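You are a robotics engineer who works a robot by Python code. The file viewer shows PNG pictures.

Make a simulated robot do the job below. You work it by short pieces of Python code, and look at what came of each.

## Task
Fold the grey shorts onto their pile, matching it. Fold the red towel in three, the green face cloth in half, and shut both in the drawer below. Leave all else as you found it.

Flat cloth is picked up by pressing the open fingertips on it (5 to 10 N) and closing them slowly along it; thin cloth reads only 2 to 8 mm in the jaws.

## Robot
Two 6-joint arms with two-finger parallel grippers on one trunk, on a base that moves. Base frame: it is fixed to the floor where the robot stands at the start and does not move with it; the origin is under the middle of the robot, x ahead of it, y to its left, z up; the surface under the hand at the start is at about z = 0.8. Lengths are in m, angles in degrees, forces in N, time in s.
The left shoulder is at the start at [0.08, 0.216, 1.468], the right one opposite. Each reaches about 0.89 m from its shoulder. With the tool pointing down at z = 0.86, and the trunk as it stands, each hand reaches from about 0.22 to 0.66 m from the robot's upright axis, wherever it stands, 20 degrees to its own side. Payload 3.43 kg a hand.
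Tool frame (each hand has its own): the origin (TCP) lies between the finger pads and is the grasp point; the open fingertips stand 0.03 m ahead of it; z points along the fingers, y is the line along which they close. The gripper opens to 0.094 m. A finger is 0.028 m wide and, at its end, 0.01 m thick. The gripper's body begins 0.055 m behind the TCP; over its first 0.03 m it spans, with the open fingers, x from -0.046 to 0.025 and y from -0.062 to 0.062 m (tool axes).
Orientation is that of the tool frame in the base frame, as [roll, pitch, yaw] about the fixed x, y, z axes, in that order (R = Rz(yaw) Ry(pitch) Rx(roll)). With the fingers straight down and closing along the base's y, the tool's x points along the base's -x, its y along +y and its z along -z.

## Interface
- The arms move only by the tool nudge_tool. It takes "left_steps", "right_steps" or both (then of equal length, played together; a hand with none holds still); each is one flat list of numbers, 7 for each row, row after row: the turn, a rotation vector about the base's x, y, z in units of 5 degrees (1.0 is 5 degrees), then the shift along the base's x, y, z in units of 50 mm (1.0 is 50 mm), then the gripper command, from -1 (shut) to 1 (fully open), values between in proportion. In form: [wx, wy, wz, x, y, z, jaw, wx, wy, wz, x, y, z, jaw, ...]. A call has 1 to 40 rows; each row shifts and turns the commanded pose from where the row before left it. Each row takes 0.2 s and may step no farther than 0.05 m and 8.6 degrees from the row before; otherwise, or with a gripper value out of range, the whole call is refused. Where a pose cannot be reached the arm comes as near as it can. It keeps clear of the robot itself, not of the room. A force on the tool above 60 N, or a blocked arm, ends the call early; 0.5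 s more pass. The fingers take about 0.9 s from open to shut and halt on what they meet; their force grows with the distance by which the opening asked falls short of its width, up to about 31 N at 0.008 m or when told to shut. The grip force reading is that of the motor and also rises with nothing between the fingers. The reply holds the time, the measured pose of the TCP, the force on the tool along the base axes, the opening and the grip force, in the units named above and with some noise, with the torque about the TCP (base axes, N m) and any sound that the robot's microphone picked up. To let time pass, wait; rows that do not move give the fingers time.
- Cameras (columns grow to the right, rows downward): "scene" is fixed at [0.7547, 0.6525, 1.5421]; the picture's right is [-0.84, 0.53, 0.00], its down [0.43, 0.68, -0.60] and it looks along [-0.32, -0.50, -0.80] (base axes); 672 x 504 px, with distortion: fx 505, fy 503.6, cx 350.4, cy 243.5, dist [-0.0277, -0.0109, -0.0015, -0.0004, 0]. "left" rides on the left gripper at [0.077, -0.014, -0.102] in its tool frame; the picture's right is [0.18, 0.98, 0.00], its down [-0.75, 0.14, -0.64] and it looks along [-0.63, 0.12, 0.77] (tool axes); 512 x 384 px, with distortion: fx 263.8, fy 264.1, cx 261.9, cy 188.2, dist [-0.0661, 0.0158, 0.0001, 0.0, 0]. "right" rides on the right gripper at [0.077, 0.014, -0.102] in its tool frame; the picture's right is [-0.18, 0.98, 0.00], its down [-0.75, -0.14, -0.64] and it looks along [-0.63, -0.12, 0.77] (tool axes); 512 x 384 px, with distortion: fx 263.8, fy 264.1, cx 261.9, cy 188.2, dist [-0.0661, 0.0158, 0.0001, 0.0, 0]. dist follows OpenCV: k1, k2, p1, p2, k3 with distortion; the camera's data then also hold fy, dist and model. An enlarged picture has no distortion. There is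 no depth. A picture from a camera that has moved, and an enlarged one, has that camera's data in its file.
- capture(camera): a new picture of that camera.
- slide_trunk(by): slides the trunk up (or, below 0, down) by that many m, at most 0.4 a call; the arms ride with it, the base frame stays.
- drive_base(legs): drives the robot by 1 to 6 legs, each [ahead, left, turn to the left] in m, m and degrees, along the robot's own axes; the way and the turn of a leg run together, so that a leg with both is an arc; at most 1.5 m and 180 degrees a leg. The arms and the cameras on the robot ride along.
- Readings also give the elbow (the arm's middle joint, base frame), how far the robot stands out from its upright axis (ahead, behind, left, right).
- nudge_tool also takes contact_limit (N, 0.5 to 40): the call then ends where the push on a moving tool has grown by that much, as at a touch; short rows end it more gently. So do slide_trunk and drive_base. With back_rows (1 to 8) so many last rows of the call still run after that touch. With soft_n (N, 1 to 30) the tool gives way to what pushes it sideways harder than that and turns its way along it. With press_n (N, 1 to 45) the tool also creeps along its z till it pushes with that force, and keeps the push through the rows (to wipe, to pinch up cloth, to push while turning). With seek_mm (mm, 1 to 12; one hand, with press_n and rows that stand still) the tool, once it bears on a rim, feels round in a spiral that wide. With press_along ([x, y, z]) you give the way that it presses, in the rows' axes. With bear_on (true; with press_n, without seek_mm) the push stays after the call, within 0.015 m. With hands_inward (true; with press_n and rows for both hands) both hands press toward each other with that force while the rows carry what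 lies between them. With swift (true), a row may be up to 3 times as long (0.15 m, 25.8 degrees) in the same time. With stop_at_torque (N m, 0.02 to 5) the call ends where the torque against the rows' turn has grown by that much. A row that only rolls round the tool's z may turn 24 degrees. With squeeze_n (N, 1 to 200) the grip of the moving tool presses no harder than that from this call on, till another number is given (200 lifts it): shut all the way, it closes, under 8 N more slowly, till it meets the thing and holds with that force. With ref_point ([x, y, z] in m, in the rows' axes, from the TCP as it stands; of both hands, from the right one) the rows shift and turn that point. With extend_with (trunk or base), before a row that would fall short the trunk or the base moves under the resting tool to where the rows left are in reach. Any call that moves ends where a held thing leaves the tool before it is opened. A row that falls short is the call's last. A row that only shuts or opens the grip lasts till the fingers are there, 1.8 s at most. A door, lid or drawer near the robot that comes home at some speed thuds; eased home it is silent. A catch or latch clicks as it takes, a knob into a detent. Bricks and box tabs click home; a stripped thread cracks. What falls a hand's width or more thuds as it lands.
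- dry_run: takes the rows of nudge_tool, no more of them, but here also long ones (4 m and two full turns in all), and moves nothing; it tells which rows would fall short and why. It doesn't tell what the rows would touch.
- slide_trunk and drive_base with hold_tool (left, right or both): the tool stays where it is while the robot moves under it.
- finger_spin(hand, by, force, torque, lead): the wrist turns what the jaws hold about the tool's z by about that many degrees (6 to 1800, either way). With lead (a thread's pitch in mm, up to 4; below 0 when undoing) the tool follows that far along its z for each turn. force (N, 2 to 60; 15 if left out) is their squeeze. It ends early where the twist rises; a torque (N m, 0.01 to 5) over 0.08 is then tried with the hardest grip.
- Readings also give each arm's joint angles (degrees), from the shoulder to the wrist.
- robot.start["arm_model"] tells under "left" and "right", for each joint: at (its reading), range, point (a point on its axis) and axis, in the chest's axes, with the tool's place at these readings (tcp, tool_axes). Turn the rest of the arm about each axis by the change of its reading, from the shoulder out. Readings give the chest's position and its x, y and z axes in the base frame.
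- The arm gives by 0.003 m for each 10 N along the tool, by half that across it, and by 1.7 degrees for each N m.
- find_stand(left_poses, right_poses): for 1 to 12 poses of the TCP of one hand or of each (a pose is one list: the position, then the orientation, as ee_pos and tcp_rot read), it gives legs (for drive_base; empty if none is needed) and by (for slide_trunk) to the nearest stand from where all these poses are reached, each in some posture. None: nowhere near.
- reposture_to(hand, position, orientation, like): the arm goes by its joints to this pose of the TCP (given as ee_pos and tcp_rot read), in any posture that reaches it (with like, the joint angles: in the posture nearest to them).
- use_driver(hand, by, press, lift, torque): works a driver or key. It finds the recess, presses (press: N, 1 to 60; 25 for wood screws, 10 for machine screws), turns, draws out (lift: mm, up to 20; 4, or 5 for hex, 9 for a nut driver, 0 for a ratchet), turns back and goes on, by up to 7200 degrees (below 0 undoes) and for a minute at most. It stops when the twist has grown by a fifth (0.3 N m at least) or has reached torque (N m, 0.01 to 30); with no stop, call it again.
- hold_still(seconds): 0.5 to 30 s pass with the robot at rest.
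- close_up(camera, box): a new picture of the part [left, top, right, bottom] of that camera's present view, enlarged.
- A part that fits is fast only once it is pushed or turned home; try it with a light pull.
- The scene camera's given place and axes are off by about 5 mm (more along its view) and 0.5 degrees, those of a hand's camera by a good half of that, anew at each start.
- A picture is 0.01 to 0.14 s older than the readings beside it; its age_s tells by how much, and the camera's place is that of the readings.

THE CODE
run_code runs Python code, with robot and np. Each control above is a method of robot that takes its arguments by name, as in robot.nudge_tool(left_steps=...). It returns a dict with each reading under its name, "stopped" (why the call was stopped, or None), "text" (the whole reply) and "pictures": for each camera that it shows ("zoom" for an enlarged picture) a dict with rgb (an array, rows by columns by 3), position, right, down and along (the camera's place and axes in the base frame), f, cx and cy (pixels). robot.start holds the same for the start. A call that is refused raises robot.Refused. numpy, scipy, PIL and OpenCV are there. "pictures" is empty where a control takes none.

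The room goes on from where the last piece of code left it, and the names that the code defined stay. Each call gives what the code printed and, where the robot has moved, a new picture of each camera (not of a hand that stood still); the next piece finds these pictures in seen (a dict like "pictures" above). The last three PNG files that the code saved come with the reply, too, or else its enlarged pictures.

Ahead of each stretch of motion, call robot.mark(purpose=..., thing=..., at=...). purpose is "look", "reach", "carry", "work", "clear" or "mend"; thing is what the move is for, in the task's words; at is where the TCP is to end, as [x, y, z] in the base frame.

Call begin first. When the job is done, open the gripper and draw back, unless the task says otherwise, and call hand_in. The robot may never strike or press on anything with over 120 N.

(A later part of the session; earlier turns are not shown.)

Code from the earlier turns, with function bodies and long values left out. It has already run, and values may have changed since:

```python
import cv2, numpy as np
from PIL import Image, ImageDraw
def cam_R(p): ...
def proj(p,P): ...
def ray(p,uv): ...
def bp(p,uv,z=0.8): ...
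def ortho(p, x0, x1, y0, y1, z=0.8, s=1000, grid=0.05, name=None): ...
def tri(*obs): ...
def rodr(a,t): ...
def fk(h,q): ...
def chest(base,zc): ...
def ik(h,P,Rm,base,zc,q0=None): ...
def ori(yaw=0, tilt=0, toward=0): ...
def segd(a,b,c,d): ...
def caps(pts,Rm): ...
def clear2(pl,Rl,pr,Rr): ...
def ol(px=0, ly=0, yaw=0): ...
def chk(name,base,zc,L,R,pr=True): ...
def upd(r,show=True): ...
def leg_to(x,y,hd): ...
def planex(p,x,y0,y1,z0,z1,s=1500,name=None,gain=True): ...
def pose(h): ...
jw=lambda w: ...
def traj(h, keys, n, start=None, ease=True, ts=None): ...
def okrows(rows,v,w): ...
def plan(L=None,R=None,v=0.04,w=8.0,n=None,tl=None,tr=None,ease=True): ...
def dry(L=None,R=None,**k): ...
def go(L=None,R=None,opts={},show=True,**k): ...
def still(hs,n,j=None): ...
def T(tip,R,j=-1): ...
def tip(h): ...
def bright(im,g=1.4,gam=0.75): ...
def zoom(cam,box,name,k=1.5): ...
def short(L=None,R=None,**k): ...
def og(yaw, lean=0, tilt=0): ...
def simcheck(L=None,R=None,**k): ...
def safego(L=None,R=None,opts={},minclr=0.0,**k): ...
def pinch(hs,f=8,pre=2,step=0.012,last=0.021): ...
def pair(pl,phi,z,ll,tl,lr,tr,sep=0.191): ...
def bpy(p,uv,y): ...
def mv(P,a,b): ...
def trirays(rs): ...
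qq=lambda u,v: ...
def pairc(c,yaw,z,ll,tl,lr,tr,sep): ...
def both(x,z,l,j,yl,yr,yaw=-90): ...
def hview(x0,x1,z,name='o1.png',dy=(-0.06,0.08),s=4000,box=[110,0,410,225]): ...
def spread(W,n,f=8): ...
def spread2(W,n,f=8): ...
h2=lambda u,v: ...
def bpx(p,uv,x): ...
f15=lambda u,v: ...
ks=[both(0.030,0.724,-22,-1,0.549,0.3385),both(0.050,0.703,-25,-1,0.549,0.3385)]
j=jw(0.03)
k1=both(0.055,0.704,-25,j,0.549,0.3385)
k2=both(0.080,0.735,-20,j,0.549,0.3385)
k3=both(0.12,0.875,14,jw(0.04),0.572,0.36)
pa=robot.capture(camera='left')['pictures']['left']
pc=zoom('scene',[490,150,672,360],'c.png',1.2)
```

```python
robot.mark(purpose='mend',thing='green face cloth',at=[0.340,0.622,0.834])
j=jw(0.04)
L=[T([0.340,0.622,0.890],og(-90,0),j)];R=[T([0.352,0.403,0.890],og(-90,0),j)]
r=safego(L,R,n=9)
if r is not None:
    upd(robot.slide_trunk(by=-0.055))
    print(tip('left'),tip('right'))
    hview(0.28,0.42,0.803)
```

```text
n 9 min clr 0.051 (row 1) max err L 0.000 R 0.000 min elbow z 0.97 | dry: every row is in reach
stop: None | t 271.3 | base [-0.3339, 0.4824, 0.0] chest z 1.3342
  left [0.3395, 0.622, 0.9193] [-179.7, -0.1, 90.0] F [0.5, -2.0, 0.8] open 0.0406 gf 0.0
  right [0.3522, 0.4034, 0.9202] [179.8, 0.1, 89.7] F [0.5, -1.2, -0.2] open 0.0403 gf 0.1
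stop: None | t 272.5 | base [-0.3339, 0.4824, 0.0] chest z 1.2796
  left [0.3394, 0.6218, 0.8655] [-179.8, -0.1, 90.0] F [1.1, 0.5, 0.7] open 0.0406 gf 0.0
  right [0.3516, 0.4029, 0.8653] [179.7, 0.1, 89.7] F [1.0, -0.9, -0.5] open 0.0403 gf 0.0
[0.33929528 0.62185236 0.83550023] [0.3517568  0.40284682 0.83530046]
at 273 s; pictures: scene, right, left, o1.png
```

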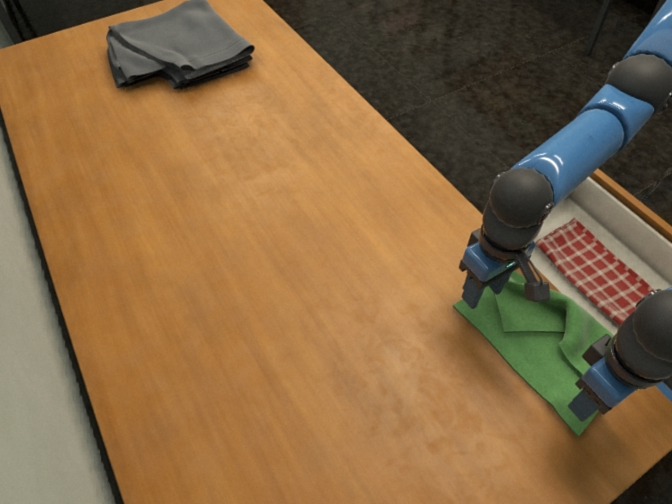

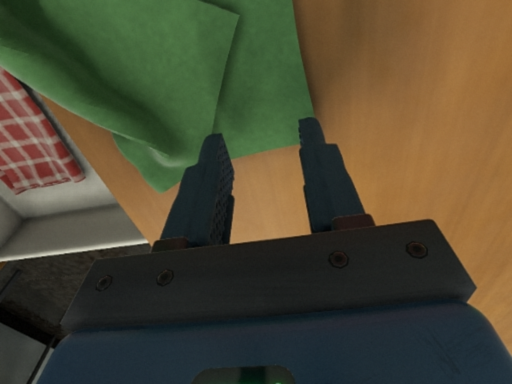

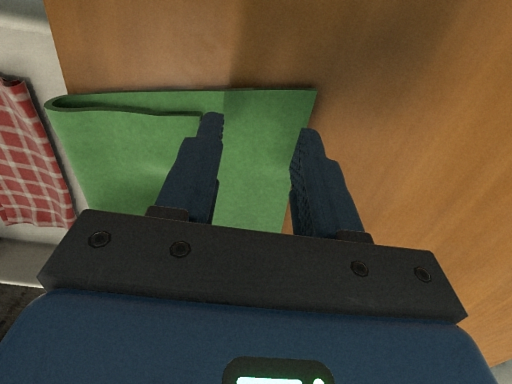

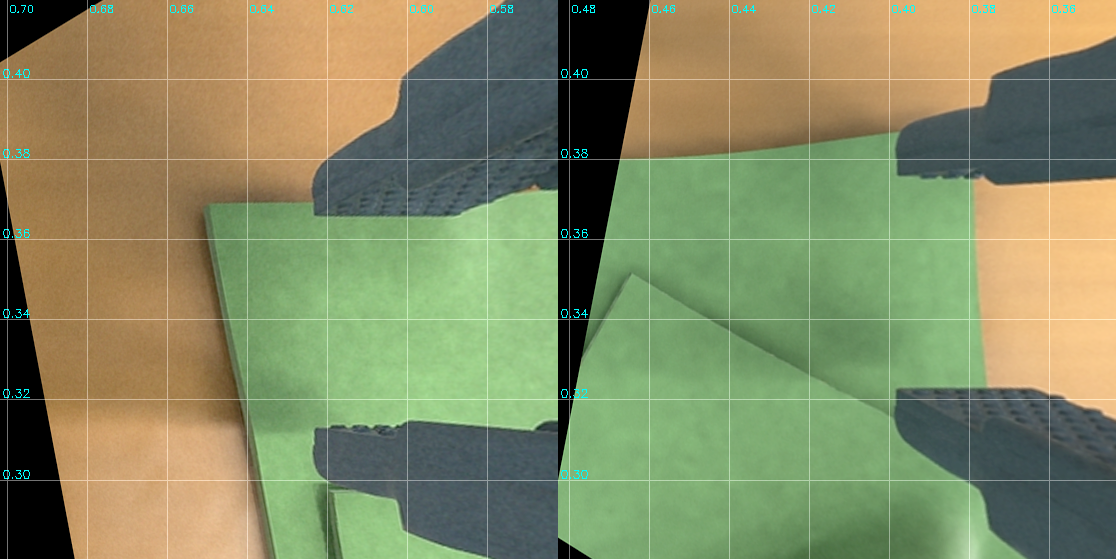

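```python
L=[T([0.3375,0.623,0.8075],og(-90,0),j)];R=[T([0.355,0.401,0.8075],og(-90,0),j)]
go(L,R,n=4)
pinch(['left','right'],f=7,pre=4,step=0.01)
print(tip('left'),tip('right'))
zoom('left',[130,20,390,215],'a.png');zoom('right',[130,20,390,215],'b.png')
```

```text
stop: None | t 273.8 | base [-0.3339, 0.4824, 0.0] chest z 1.2796
  left [0.3378, 0.6226, 0.8372] [-179.8, -0.1, 90.0] F [1.6, -0.3, 2.8] open 0.0406 gf 0.0
  right [0.3552, 0.4014, 0.8374] [179.8, 0.1, 90.2] F [0.6, 0.0, 1.4] open 0.0403 gf 0.1
stop: None | t 277.1 | base [-0.334, 0.4824, 0.0] chest z 1.2796
  left [0.3365, 0.6225, 0.8337] [179.5, 0.1, 90.0] F [-0.4, -1.6, 7.3] open 0.0043 gf 30.8
  right [0.3557, 0.4014, 0.8333] [-179.9, -0.2, 90.2] F [-0.5, 1.1, 7.6] open 0.0043 gf 30.7
[0.3367618  0.62244764 0.80370119] [0.35564727 0.40150454 0.80330023]
at 277 s; pictures: scene, right, left, a.png, b.png
```

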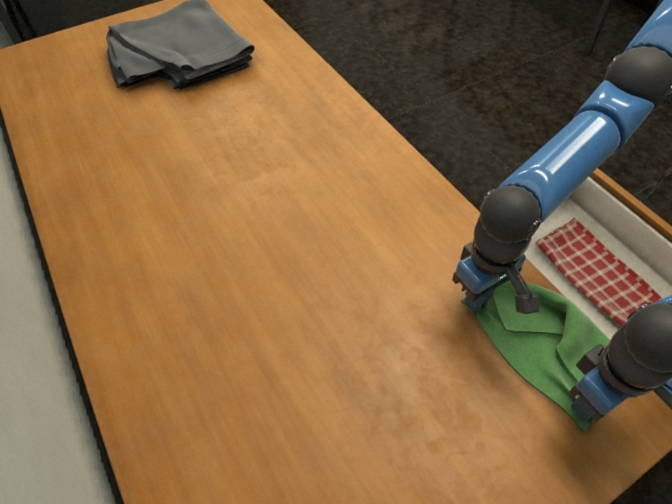

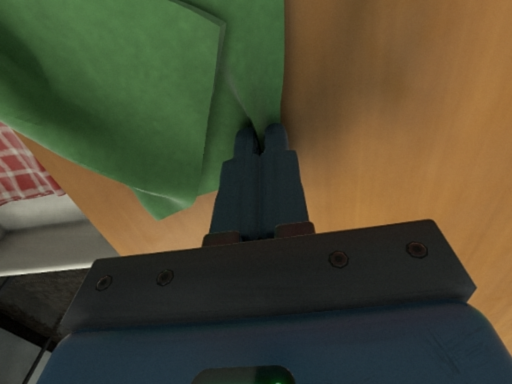

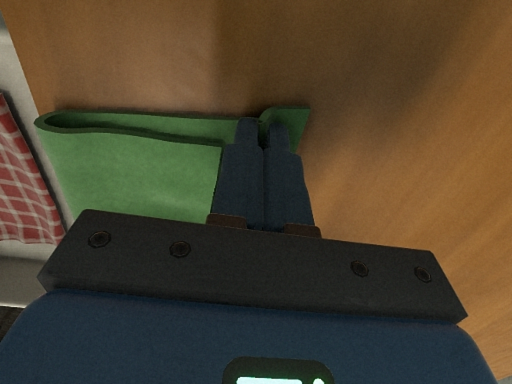

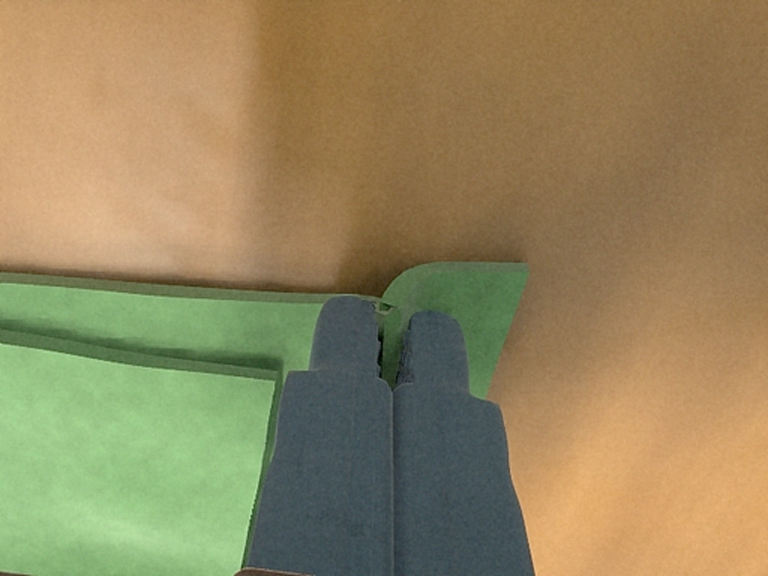

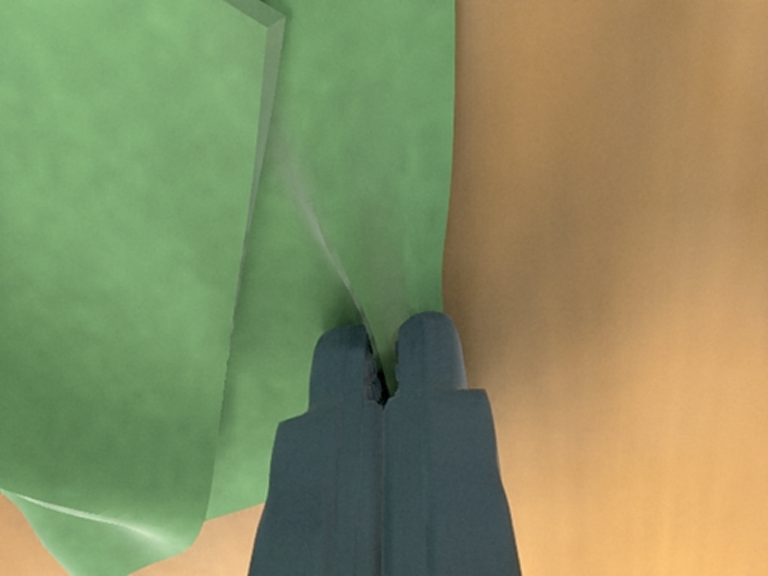

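```python
robot.mark(purpose='mend',thing='green face cloth',at=[0.44,0.594,1.085])
L=[T([0.350,0.615,0.92],og(-90,20)),T([0.465,0.594,1.062],og(-90,45))]
R=[T([0.358,0.393,0.92],og(-90,20)),T([0.465,0.372,1.062],og(-90,45))]
r=safego(L,R,n=13)
pa=zoom('left',[110,0,410,225],'a.png');pb=zoom('right',[110,0,410,225],'b.png');pc=zoom('scene',[250,180,672,500],'c.png',1.4)
```

```text
n 13 min clr 0.060 (row 6) max err L 0.000 R 0.000 min elbow z 1.01 | dry: every row is in reach
stop: None | t 280.3 | base [-0.334, 0.4824, 0.0] chest z 1.2795
  left [0.4451, 0.5937, 1.08] [135.5, 0.0, 90.1] F [0.6, -1.2, 0.6] open 0.0043 gf 31.2
  right [0.4432, 0.372, 1.0789] [135.3, 0.2, 89.9] F [2.2, -2.8, -1.8] open 0.0041 gf 31.0
at 281 s; pictures: scene, right, left, a.png, b.png, c.png
```

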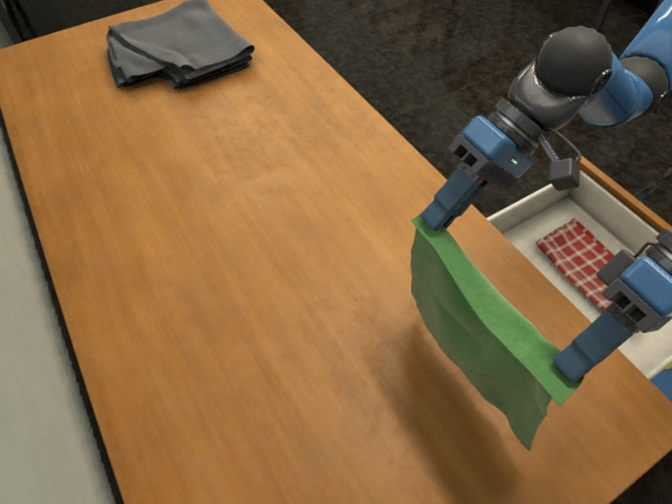

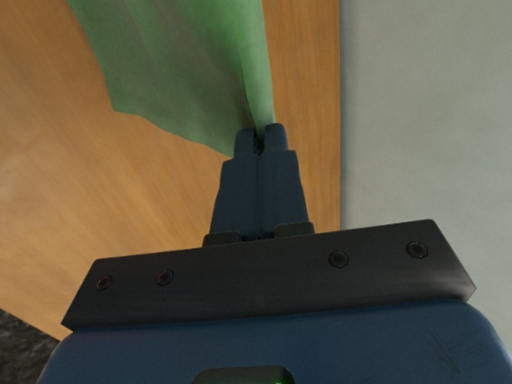

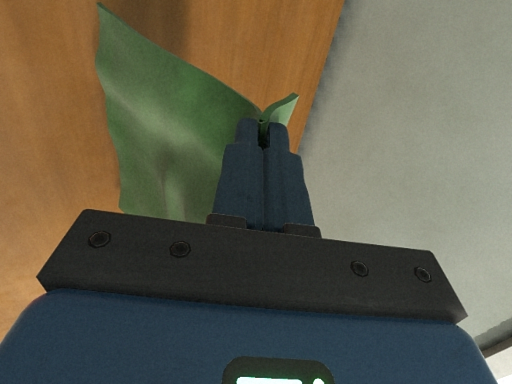

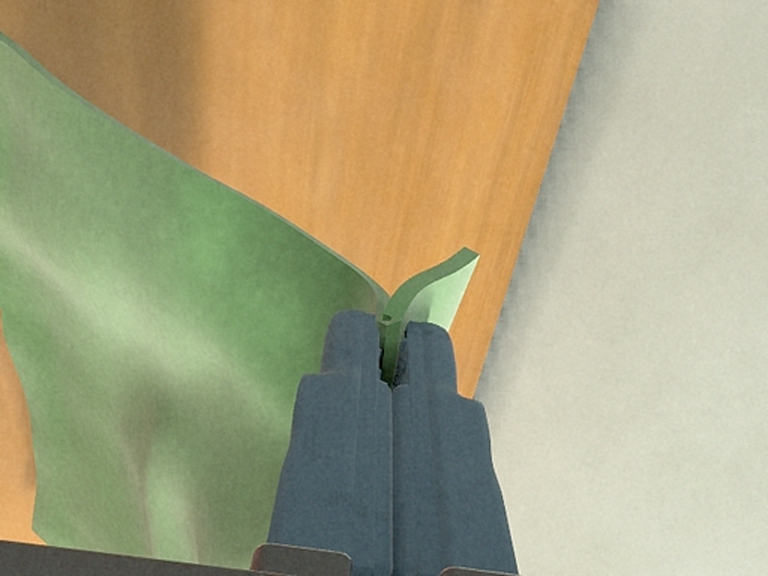

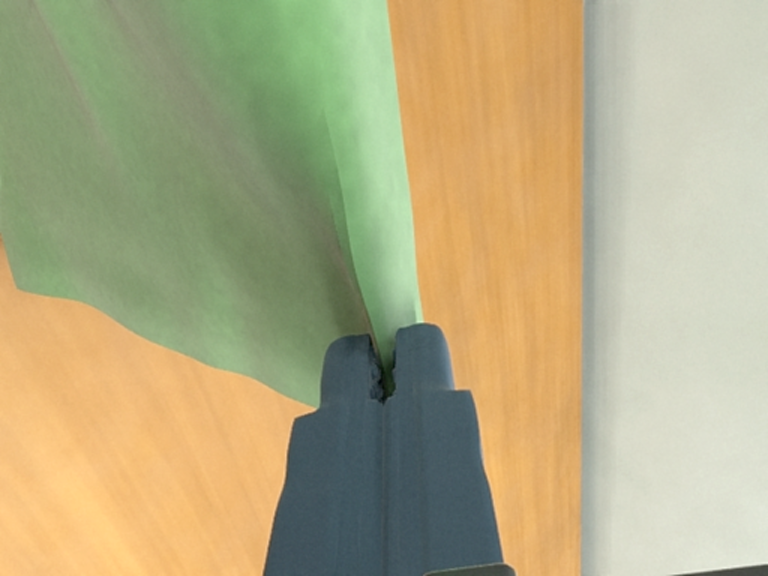

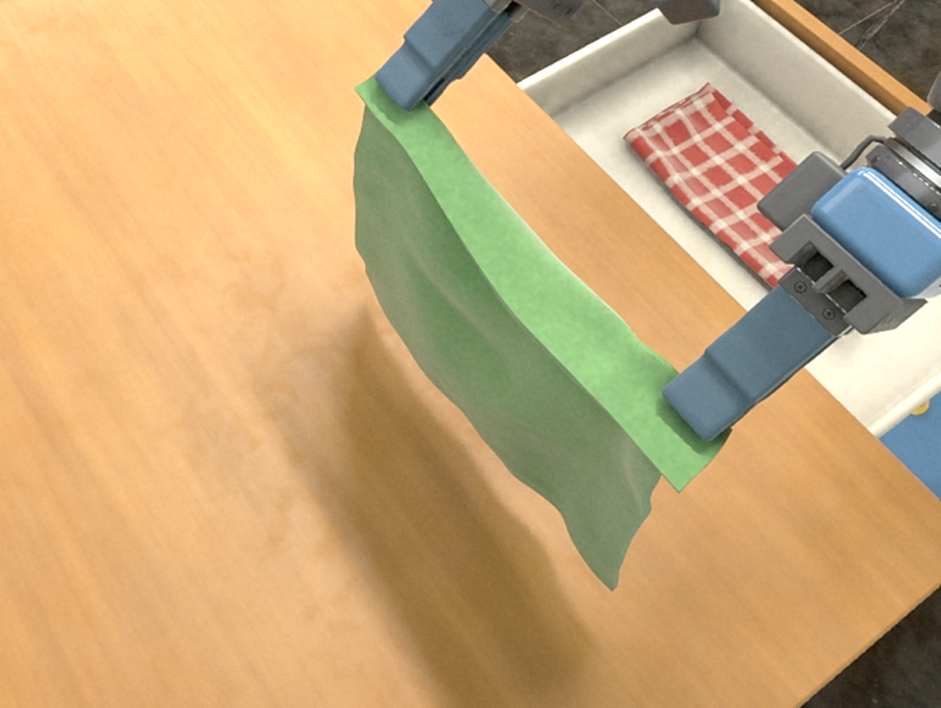

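```python
print(tip('left'),tip('right'))
print('left bottom',tri((seen['left'],(97,3)),(pc,(613/1.4,590/1.4))))
print('right bottom',tri((seen['right'],(113,110)),(pc,(366/1.4,272/1.4))), tri((seen['right'],(113,110)),(pc,(356/1.4,245/1.4))))
print('left tab',tri((pa,(478/1.5,256/1.5)),(pc,(680/1.4,491/1.4))))
pl_=robot.capture(camera='left')['pictures']['left']
print('right bottom via L/R',tri((seen['right'],(113,110)),(pl_,(120,207))))
```

```text
[0.46612725 0.5937367  1.05860249] [0.46430168 0.37188874 1.05757615]
left bottom (array([0.458 , 0.6298, 0.8409]), array([0.0019, 0.0019]))
right bottom (array([0.4464, 0.3625, 0.8261]), array([0.0026, 0.0026])) (array([0.4457, 0.3576, 0.8445]), array([0.0071, 0.0071]))
left tab (array([0.4926, 0.6217, 1.0553]), array([0.0016, 0.0016]))
right bottom via L/R (array([0.4477, 0.359 , 0.8229]), array([0., 0.]))
at 281 s; pictures: none, as the robot has not moved
```

```python
robot.mark(purpose='mend',thing='green face cloth',at=[0.228,0.594,0.843])
ks=[both(0.535,1.052,45,-1,0.594,0.372),both(0.505,1.030,45,-1,0.594,0.372),both(0.44,1.0,44,-1,0.594,0.372)]
r=safego([k[0] for k in ks],[k[1] for k in ks],n=12,tl=[0.4,0.68,1],tr=[0.4,0.68,1])
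pc=zoom('scene',[300,200,640,500],'c.png',1.4)
```

```text
n 12 min clr 0.059 (row 1) max err L 0.000 R 0.000 min elbow z 1.02 | dry: every row is in reach
stop: None | t 285.0 | base [-0.3339, 0.4824, 0.0] chest z 1.2795
  left [0.4189, 0.5946, 1.0212] [135.8, 0.3, 90.0] F [2.2, -2.0, 1.4] open 0.0043 gf 31.1
  right [0.4194, 0.3721, 1.0226] [135.6, -0.2, 90.0] F [2.3, -2.4, -2.4] open 0.0041 gf 31.1
at 286 s; pictures: scene, right, left, c.png
```

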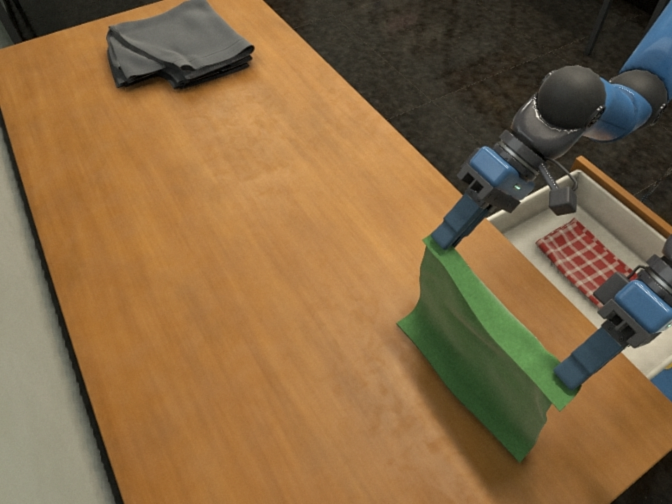

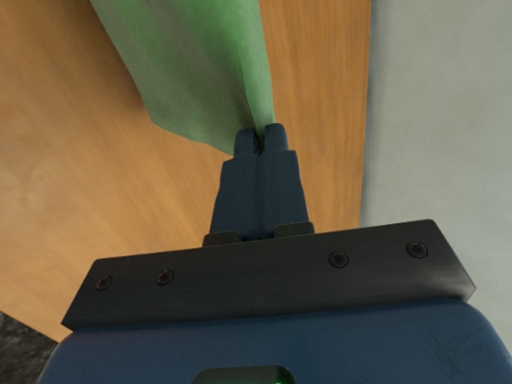

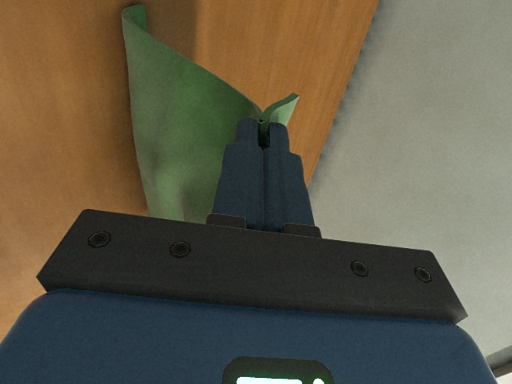

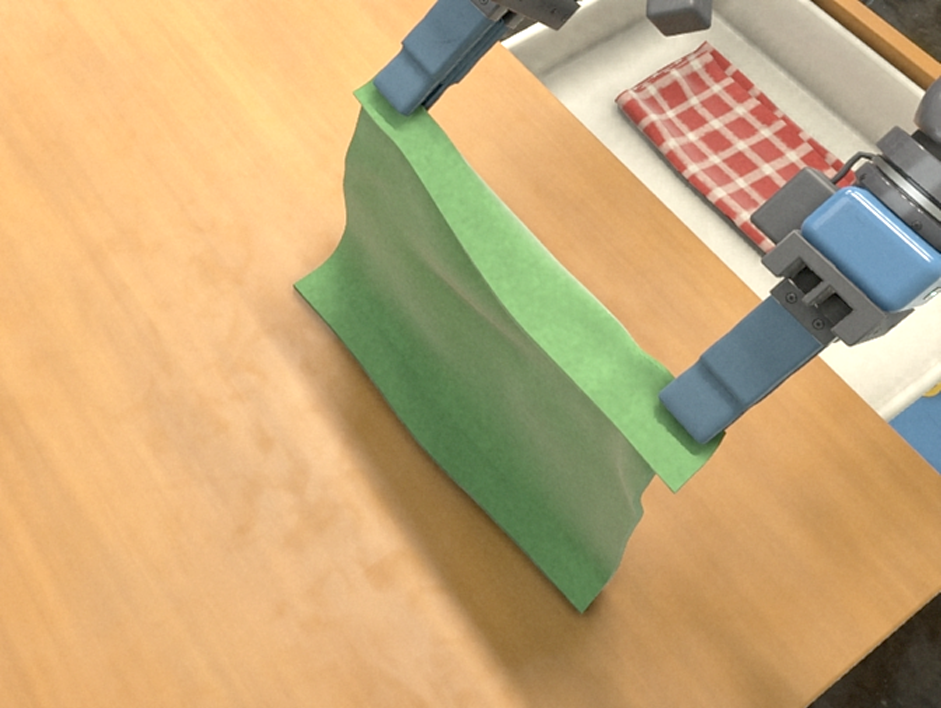

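```python
e1=bp(pc,(295/1.4,286/1.4),0.803);e2=bp(pc,(584/1.4,612/1.4),0.803);print(e1,e2)
xe=min(0.25,(e1[0]+e2[0])/2-0.243);print(xe)
ks=[both((0.44+xe)/2-0.005,0.905,42,-1,0.594,0.372),both(xe,0.822,40,-1,0.594,0.372)]
r=safego([k[0] for k in ks],[k[1] for k in ks],n=11)
pa=zoom('left',[110,0,410,225],'a.png');pb=zoom('right',[110,0,410,225],'b.png');pc=zoom('scene',[340,200,672,500],'c.png',1.4)
```

```text
[0.48342357 0.36639631 0.803     ] [0.46375576 0.63573162 0.803     ]
0.23058966507561784
n 11 min clr 0.060 (row 8) max err L 0.000 R 0.000 min elbow z 0.92 | dry: every row is in reach
stop: None | t 288.6 | base [-0.3339, 0.4824, 0.0] chest z 1.2796
  left [0.2118, 0.5941, 0.8452] [140.0, -0.2, 90.1] F [1.7, -1.1, 0.3] open 0.0043 gf 31.4
  right [0.2113, 0.3722, 0.8448] [140.1, 0.3, 90.0] F [2.4, -2.3, -0.9] open 0.0041 gf 31.2
at 289 s; pictures: scene, right, left, a.png, b.png, c.png
```

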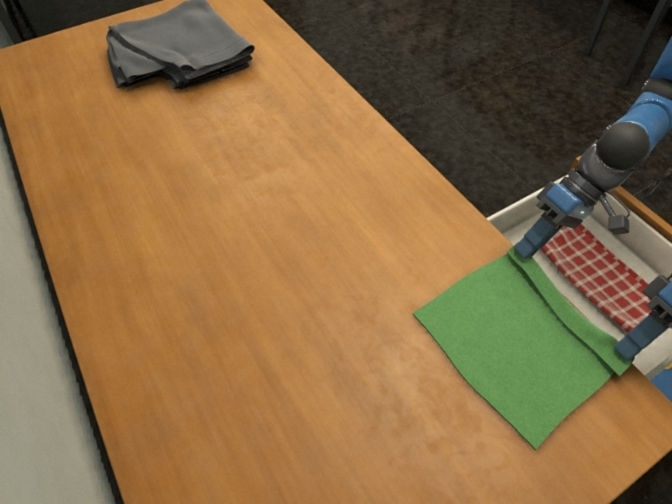

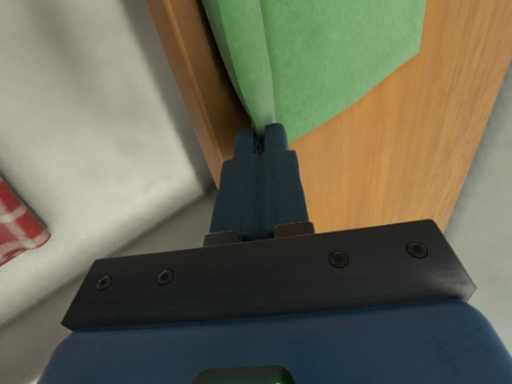

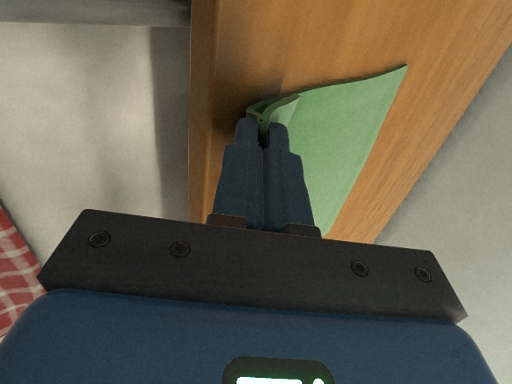

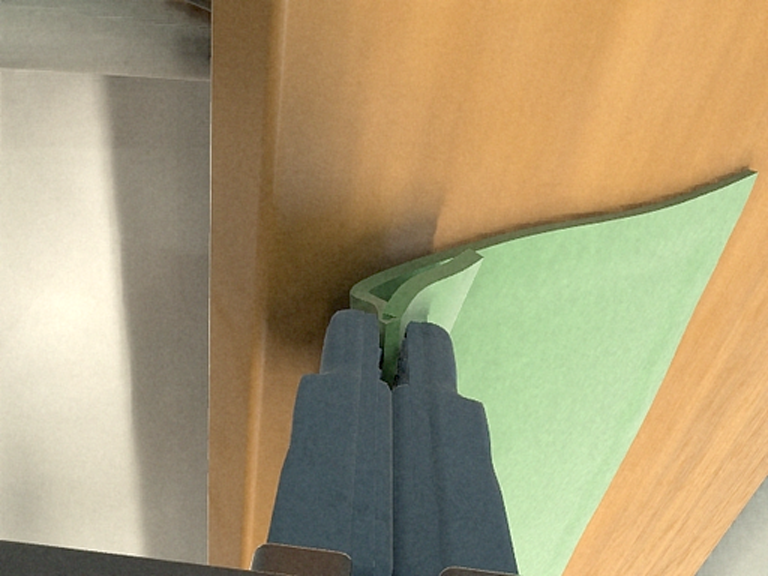

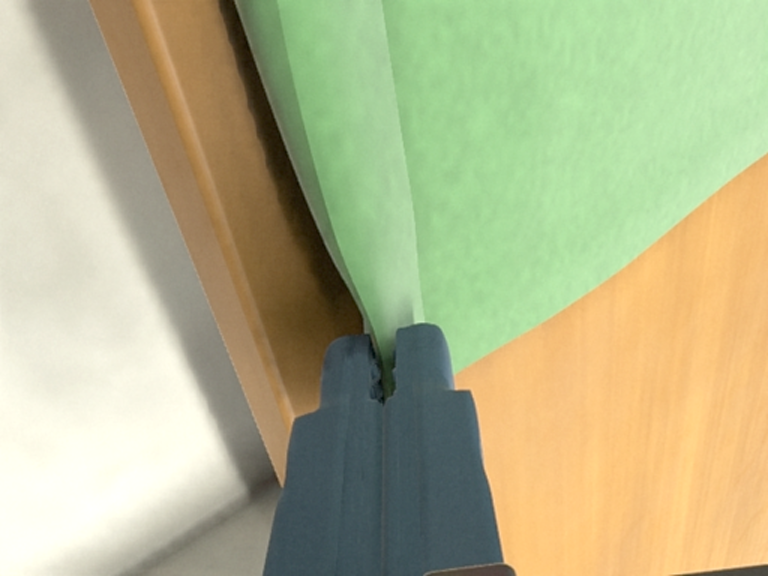

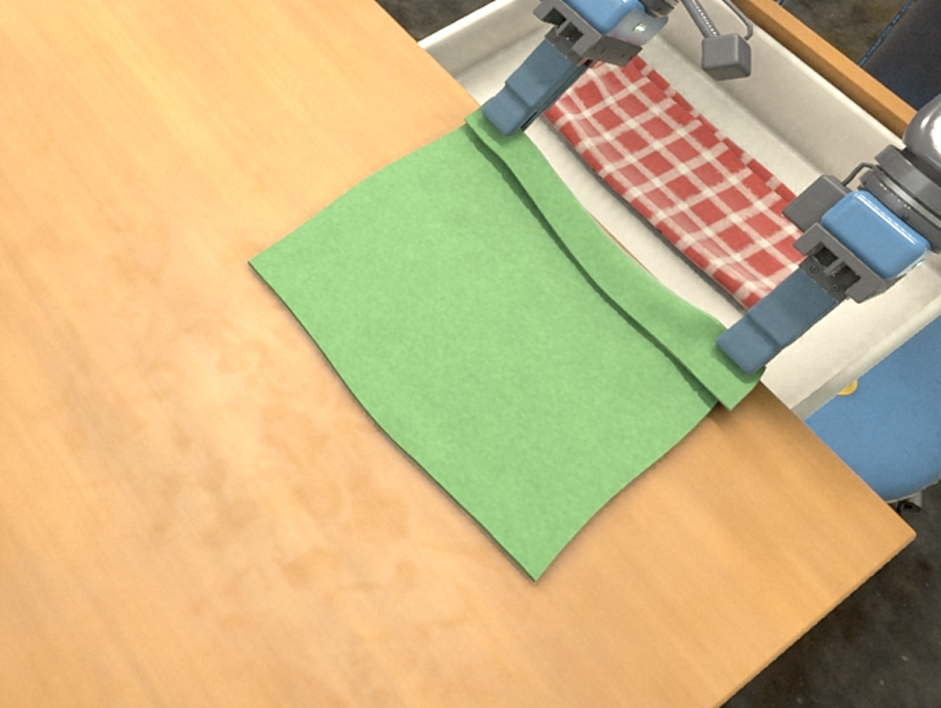

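```python
robot.mark(purpose='reach',thing='green face cloth',at=[0.27,0.60,0.93])
j=jw(0.03)
k1=both(0.228,0.828,40,j,0.594,0.372);k2=both(0.195,0.872,36,j,0.596,0.374);k3=both(0.26,0.915,22,jw(0.036),0.602,0.380)
r=safego([k1[0],k2[0],k3[0]],[k1[1],k2[1],k3[1]],n=11,tl=[0.3,0.62,1],tr=[0.3,0.62,1],ease=False)
pc=zoom('scene',[380,200,672,480],'c.png',1.4)
ortho(pc,0.15,0.52,0.31,0.69,z=0.803,s=2400,grid=0.02,name='a.png')
```

```text
n 11 min clr 0.059 (row 1) max err L 0.000 R 0.000 min elbow z 0.92 | dry: every row is in reach
stop: None | t 292.0 | base [-0.3339, 0.4824, 0.0] chest z 1.2796
  left [0.2492, 0.6019, 0.9418] [158.2, 0.0, 89.9] F [-0.4, -0.6, 0.9] open 0.0362 gf 0.0
  right [0.2485, 0.3797, 0.9432] [158.0, 0.0, 89.9] F [1.5, -2.8, -0.9] open 0.0355 gf 0.0
at 292 s; pictures: scene, right, left, c.png, a.png
```

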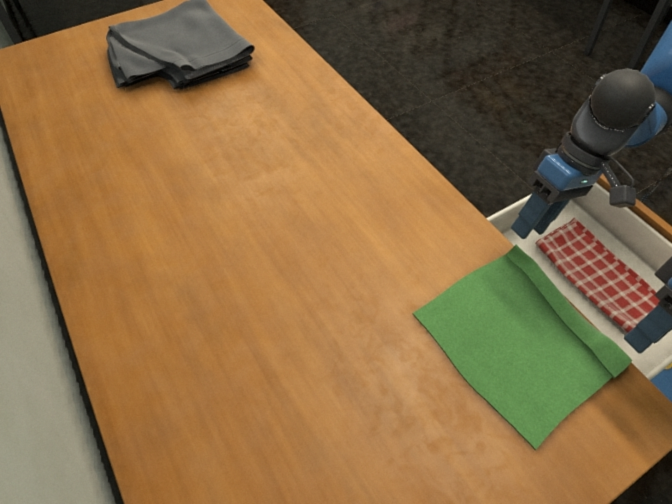

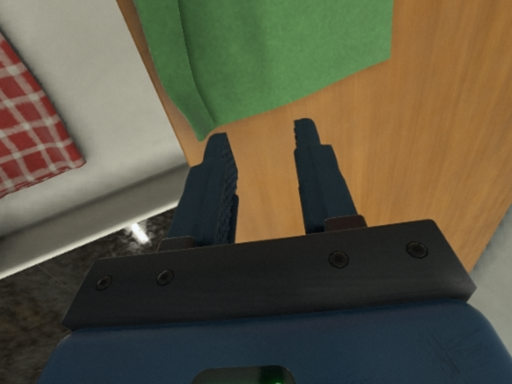

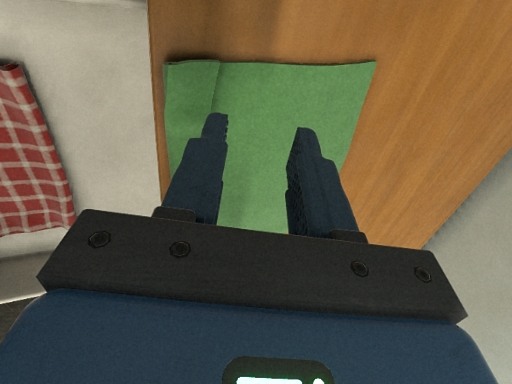

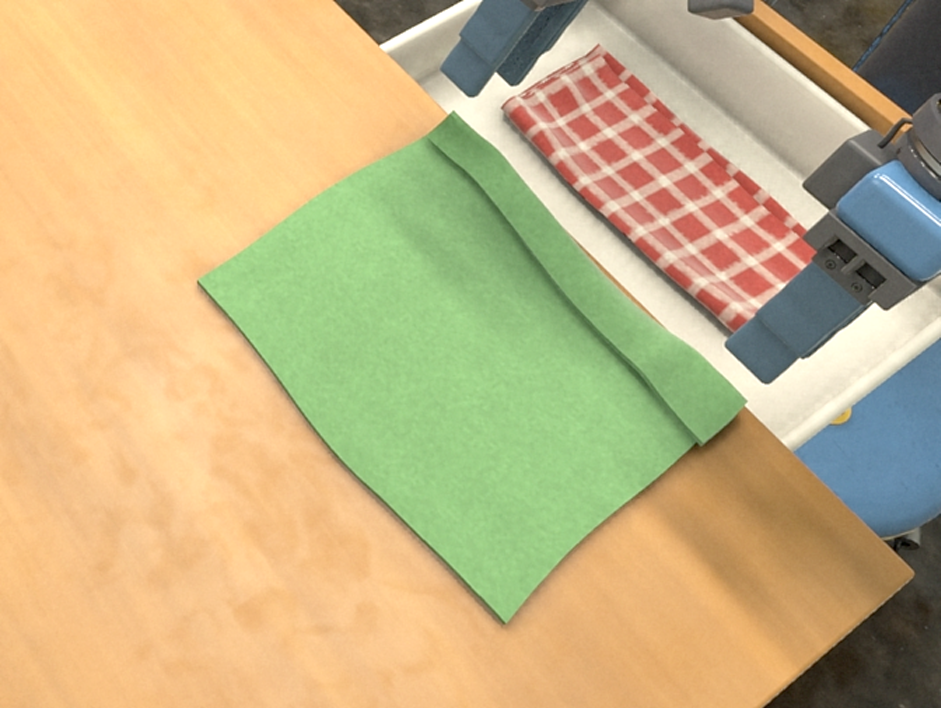

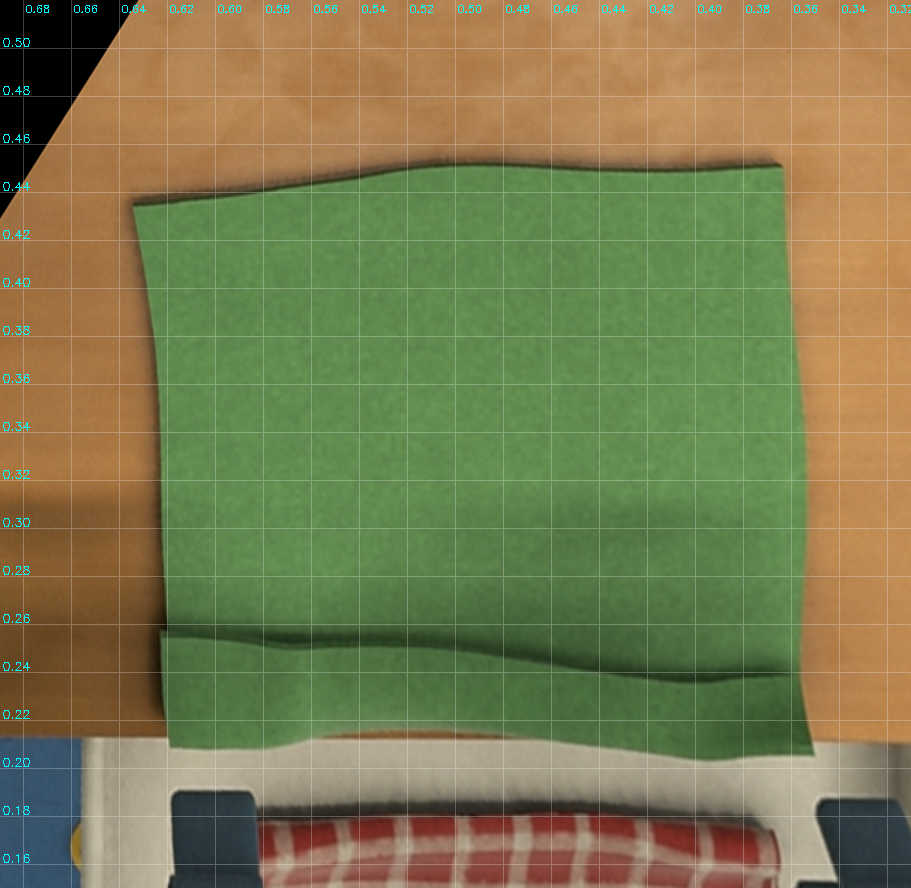

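```python
pa=robot.close_up(camera='left',box=[150,10,390,190])['pictures']['zoom']
pb=robot.close_up(camera='right',box=[160,10,400,190])['pictures']['zoom']
a=ortho(pa,0.19,0.47,0.56,0.66,z=0.8034,s=3400,grid=0.02);b=ortho(pb,0.19,0.47,0.33,0.43,z=0.8034,s=3400,grid=0.02)
Image.fromarray(bright(np.hstack([a,b]))).save('a.png')
ph=zoom('left',[150,40,240,108],'b.png',1.6)
ps=zoom('scene',[580,335,650,388],'c.png',1.2)
```

```text
at 292 s; pictures: a.png, b.png, c.png
```

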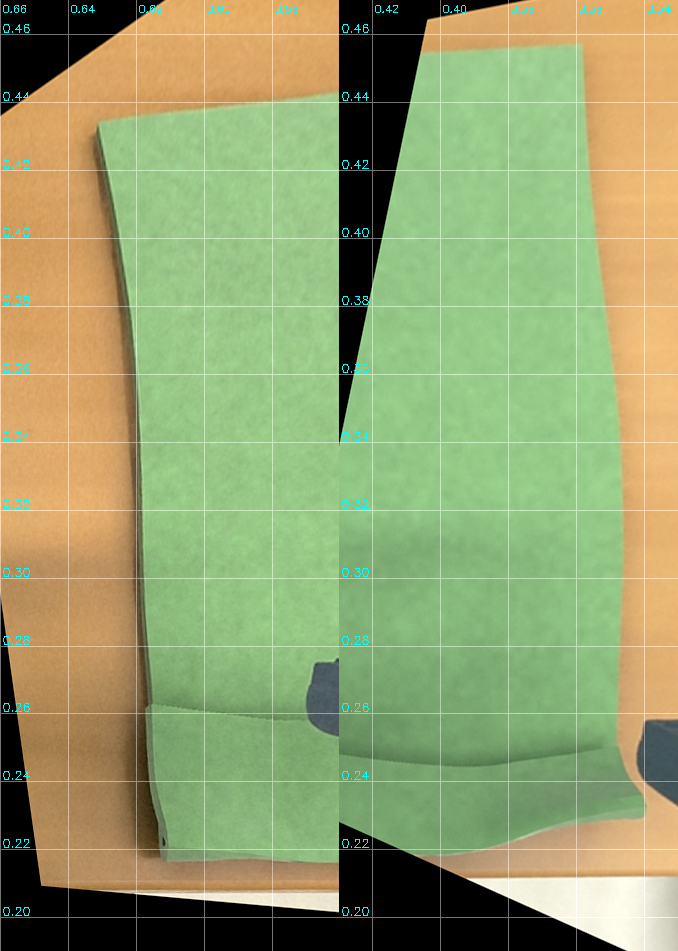

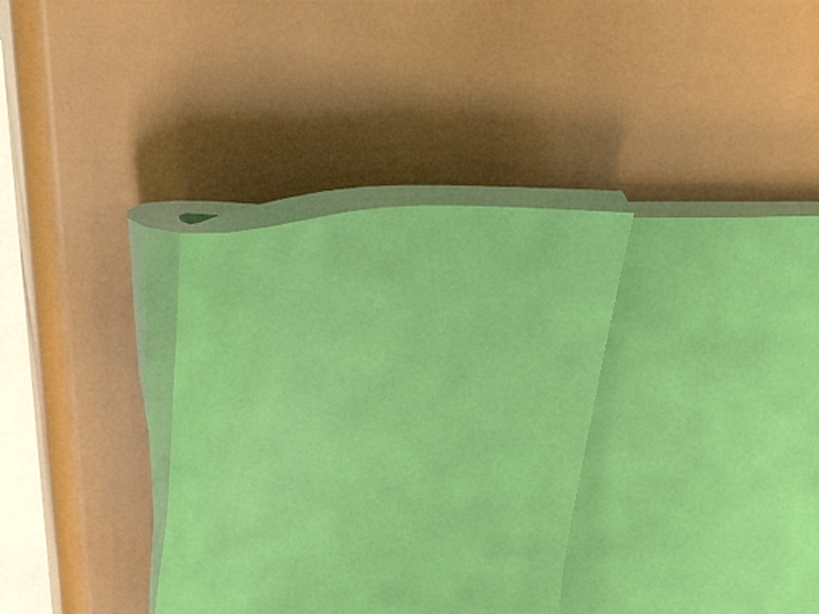

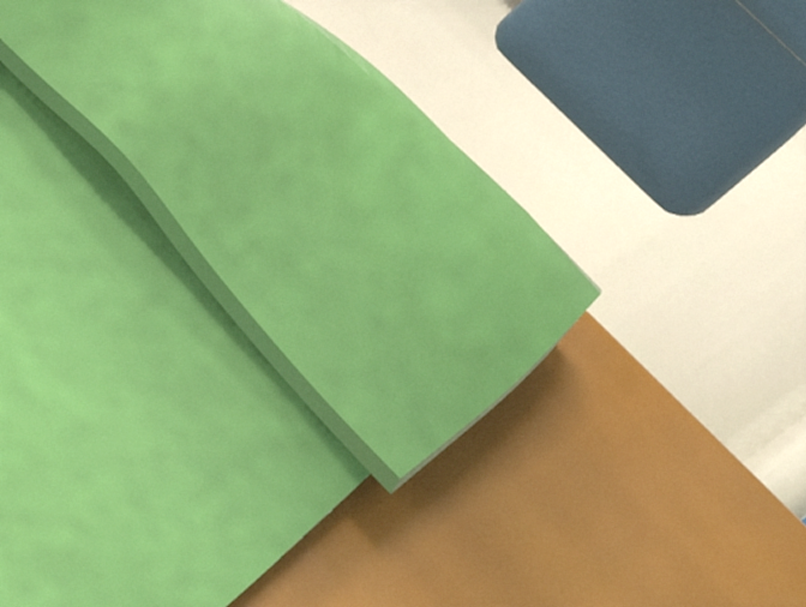

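```python
robot.mark(purpose='reach',thing='green face cloth',at=[0.303,0.588,0.834])
j=jw(0.04)
L=[T([0.303,0.588,0.835],og(-90,0),j)];R=[T([0.319,0.378,0.835],og(-90,0),j)]
r=safego(L,R,n=6)
print(tip('left'),tip('right'))
pa=robot.capture(camera='left')['pictures']['left'];pb=robot.capture(camera='right')['pictures']['right']
a=ortho(pa,0.19,0.47,0.56,0.66,z=0.8034,s=3400,grid=0.02);b=ortho(pb,0.19,0.47,0.33,0.43,z=0.8034,s=3400,grid=0.02)
Image.fromarray(bright(np.hstack([a,b]))).save('a.png')
```

```text
n 6 min clr 0.049 (row 6) max err L 0.000 R 0.000 min elbow z 0.96 | dry: every row is in reach
stop: None | t 293.8 | base [-0.334, 0.4824, 0.0] chest z 1.2796
  left [0.3027, 0.5883, 0.8651] [179.9, -0.1, 89.9] F [-0.5, -0.8, 0.5] open 0.0394 gf 0.0
  right [0.3185, 0.3777, 0.8652] [-180.0, 0.1, 89.8] F [0.6, 0.0, 2.0] open 0.0386 gf 0.1
[0.30275245 0.58835227 0.83510009] [0.31849982 0.37764764 0.83520005]
at 294 s; pictures: scene, right, left, a.png
```

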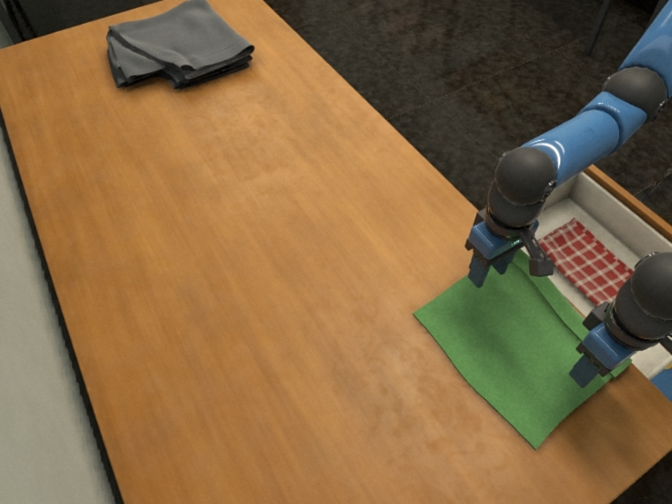

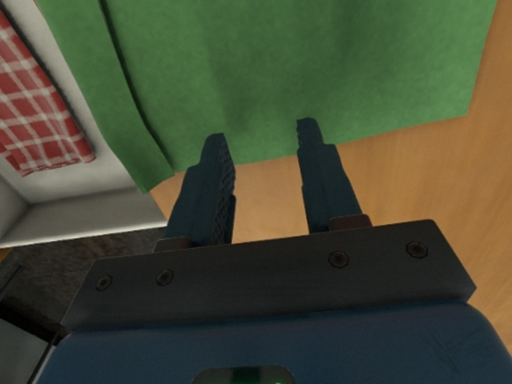

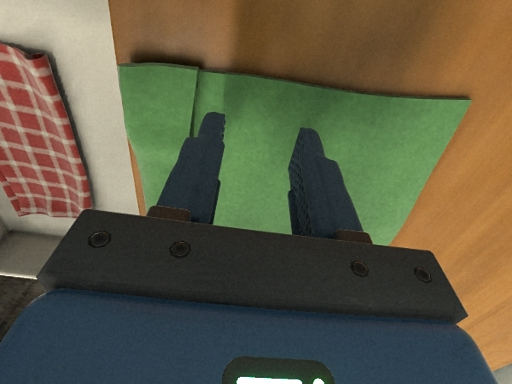

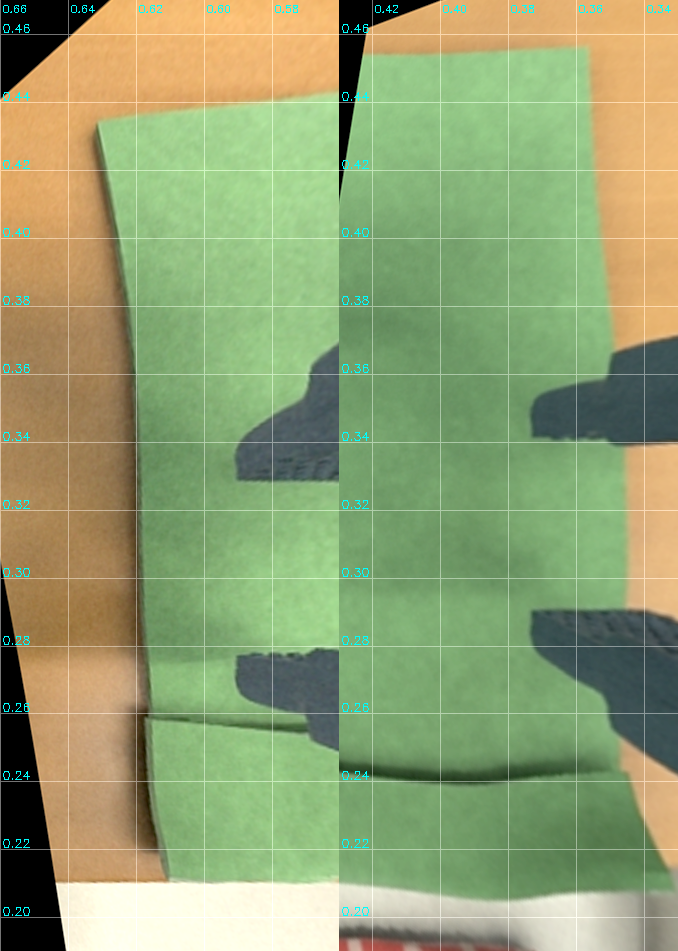

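```python
L=[T([0.3025,0.588,0.8075],og(-90,0),j)];R=[T([0.319,0.378,0.8075],og(-90,0),j)]
go(L,R,n=4)
pinch(['left','right'],f=7,pre=4,step=0.01)
print(tip('left'),tip('right'))
pa=robot.capture(camera='left')['pictures']['left'];pb=robot.capture(camera='right')['pictures']['right']
a=ortho(pa,0.19,0.47,0.56,0.66,z=0.8034,s=3400,grid=0.02);b=ortho(pb,0.19,0.47,0.33,0.43,z=0.8034,s=3400,grid=0.02)
Image.fromarray(bright(np.hstack([a,b]))).save('a.png')
```

```text
stop: None | t 295.8 | base [-0.3339, 0.4824, 0.0] chest z 1.2796
  left [0.3022, 0.5876, 0.8381] [179.9, -0.1, 89.9] F [-0.4, 0.1, 0.4] open 0.0394 gf 0.2
  right [0.3201, 0.3787, 0.8369] [-179.9, 0.1, 90.3] F [-0.4, -0.7, 1.8] open 0.0386 gf 0.0
stop: None | t 299.9 | base [-0.3339, 0.4824, 0.0] chest z 1.2796
  left [0.3021, 0.5881, 0.8337] [179.6, 0.1, 90.0] F [1.3, -0.9, 6.0] open 0.0043 gf 31.4
  right [0.3188, 0.3782, 0.8333] [-180.0, -0.4, 90.3] F [0.3, -0.4, 9.3] open 0.0046 gf 19.3
[0.30230944 0.58804764 0.80370078] [0.3187989  0.37840943 0.80330073]
at 300 s; pictures: scene, right, left, a.png
```

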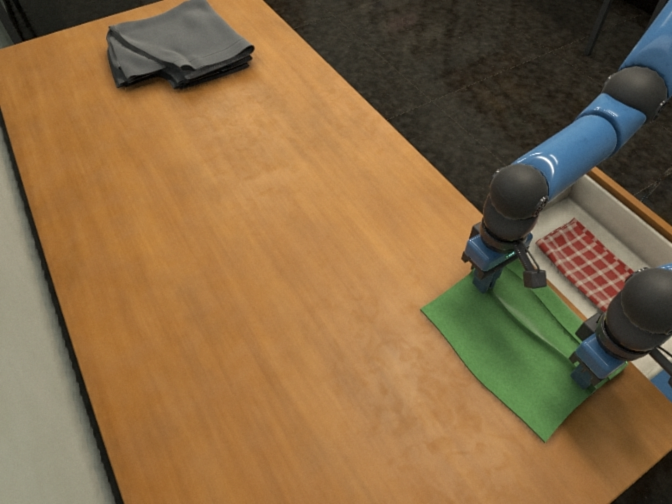

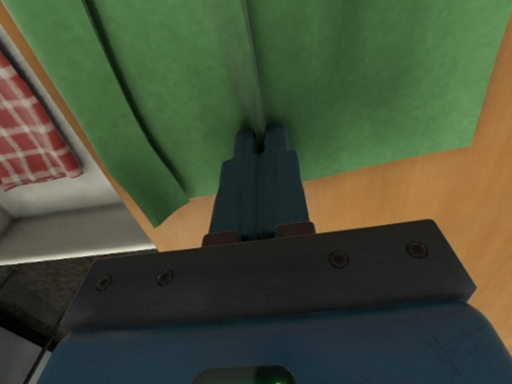

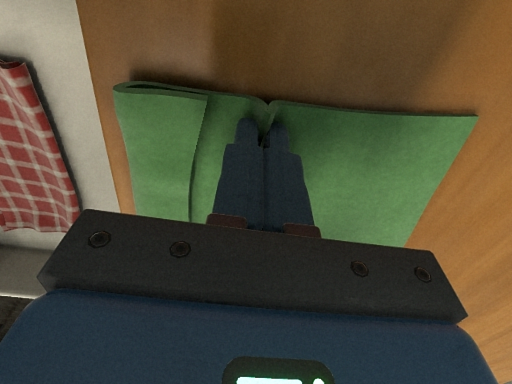

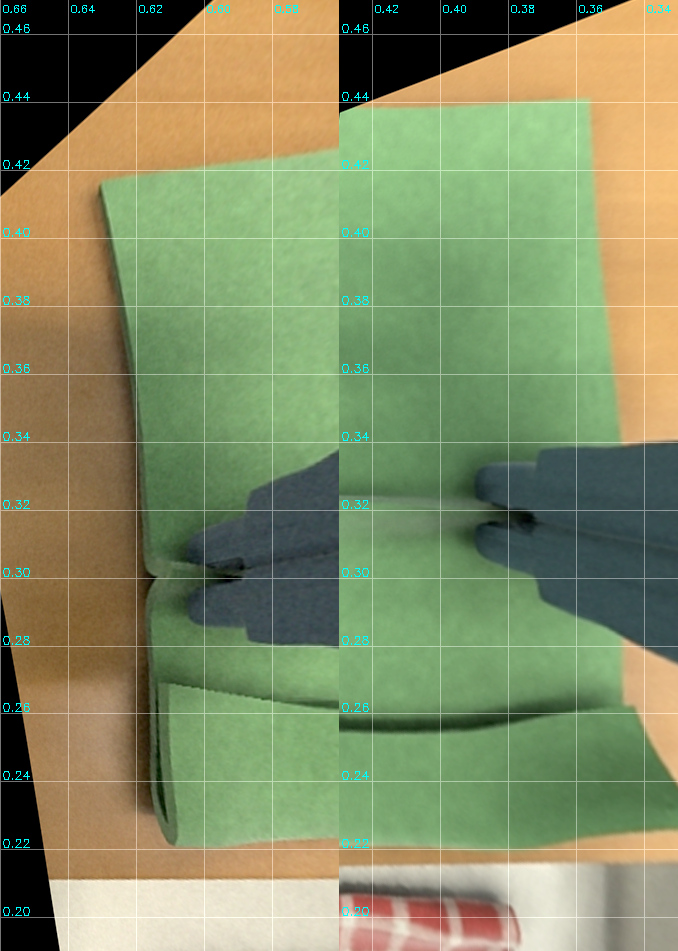

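```python
robot.mark(purpose='work',thing='green face cloth',at=[0.25,0.575,0.985])
upd(robot.slide_trunk(by=0.12))
L=[T([0.255,0.577,0.955],og(-90,8))];R=[T([0.258,0.3665,0.955],og(-90,8))]
r=safego(L,R,n=6)
print(tip('left'),tip('right'))
pa=zoom('left',[110,0,410,225],'a.png');pb=zoom('right',[110,0,410,225],'b.png');pc=zoom('scene',[452,170,672,420],'c.png',1.3)
```

```text
stop: None | t 301.9 | base [-0.334, 0.4824, 0.0] chest z 1.3991
  left [0.3024, 0.5876, 0.9496] [-179.9, 0.0, 90.0] F [0.3, -0.6, 0.0] open 0.0043 gf 31.2
  right [0.32, 0.3783, 0.9484] [-179.9, -0.4, 90.3] F [0.2, -0.5, 0.4] open 0.0046 gf 19.1
n 6 min clr 0.049 (row 5) max err L 0.000 R 0.000 min elbow z 1.09 | dry: every row is in reach
stop: None | t 304.0 | base [-0.334, 0.4824, 0.0] chest z 1.3991
  left [0.2502, 0.5773, 0.9853] [172.1, 0.1, 90.0] F [0.4, -0.3, 0.9] open 0.0041 gf 31.6
  right [0.2533, 0.3665, 0.986] [172.1, 0.4, 89.9] F [2.0, -0.7, -0.5] open 0.0043 gf 19.2
[0.25432334 0.57724814 0.95558476] [0.25742297 0.36628535 0.95628544]
at 305 s; pictures: scene, right, left, a.png, b.png, c.png
```

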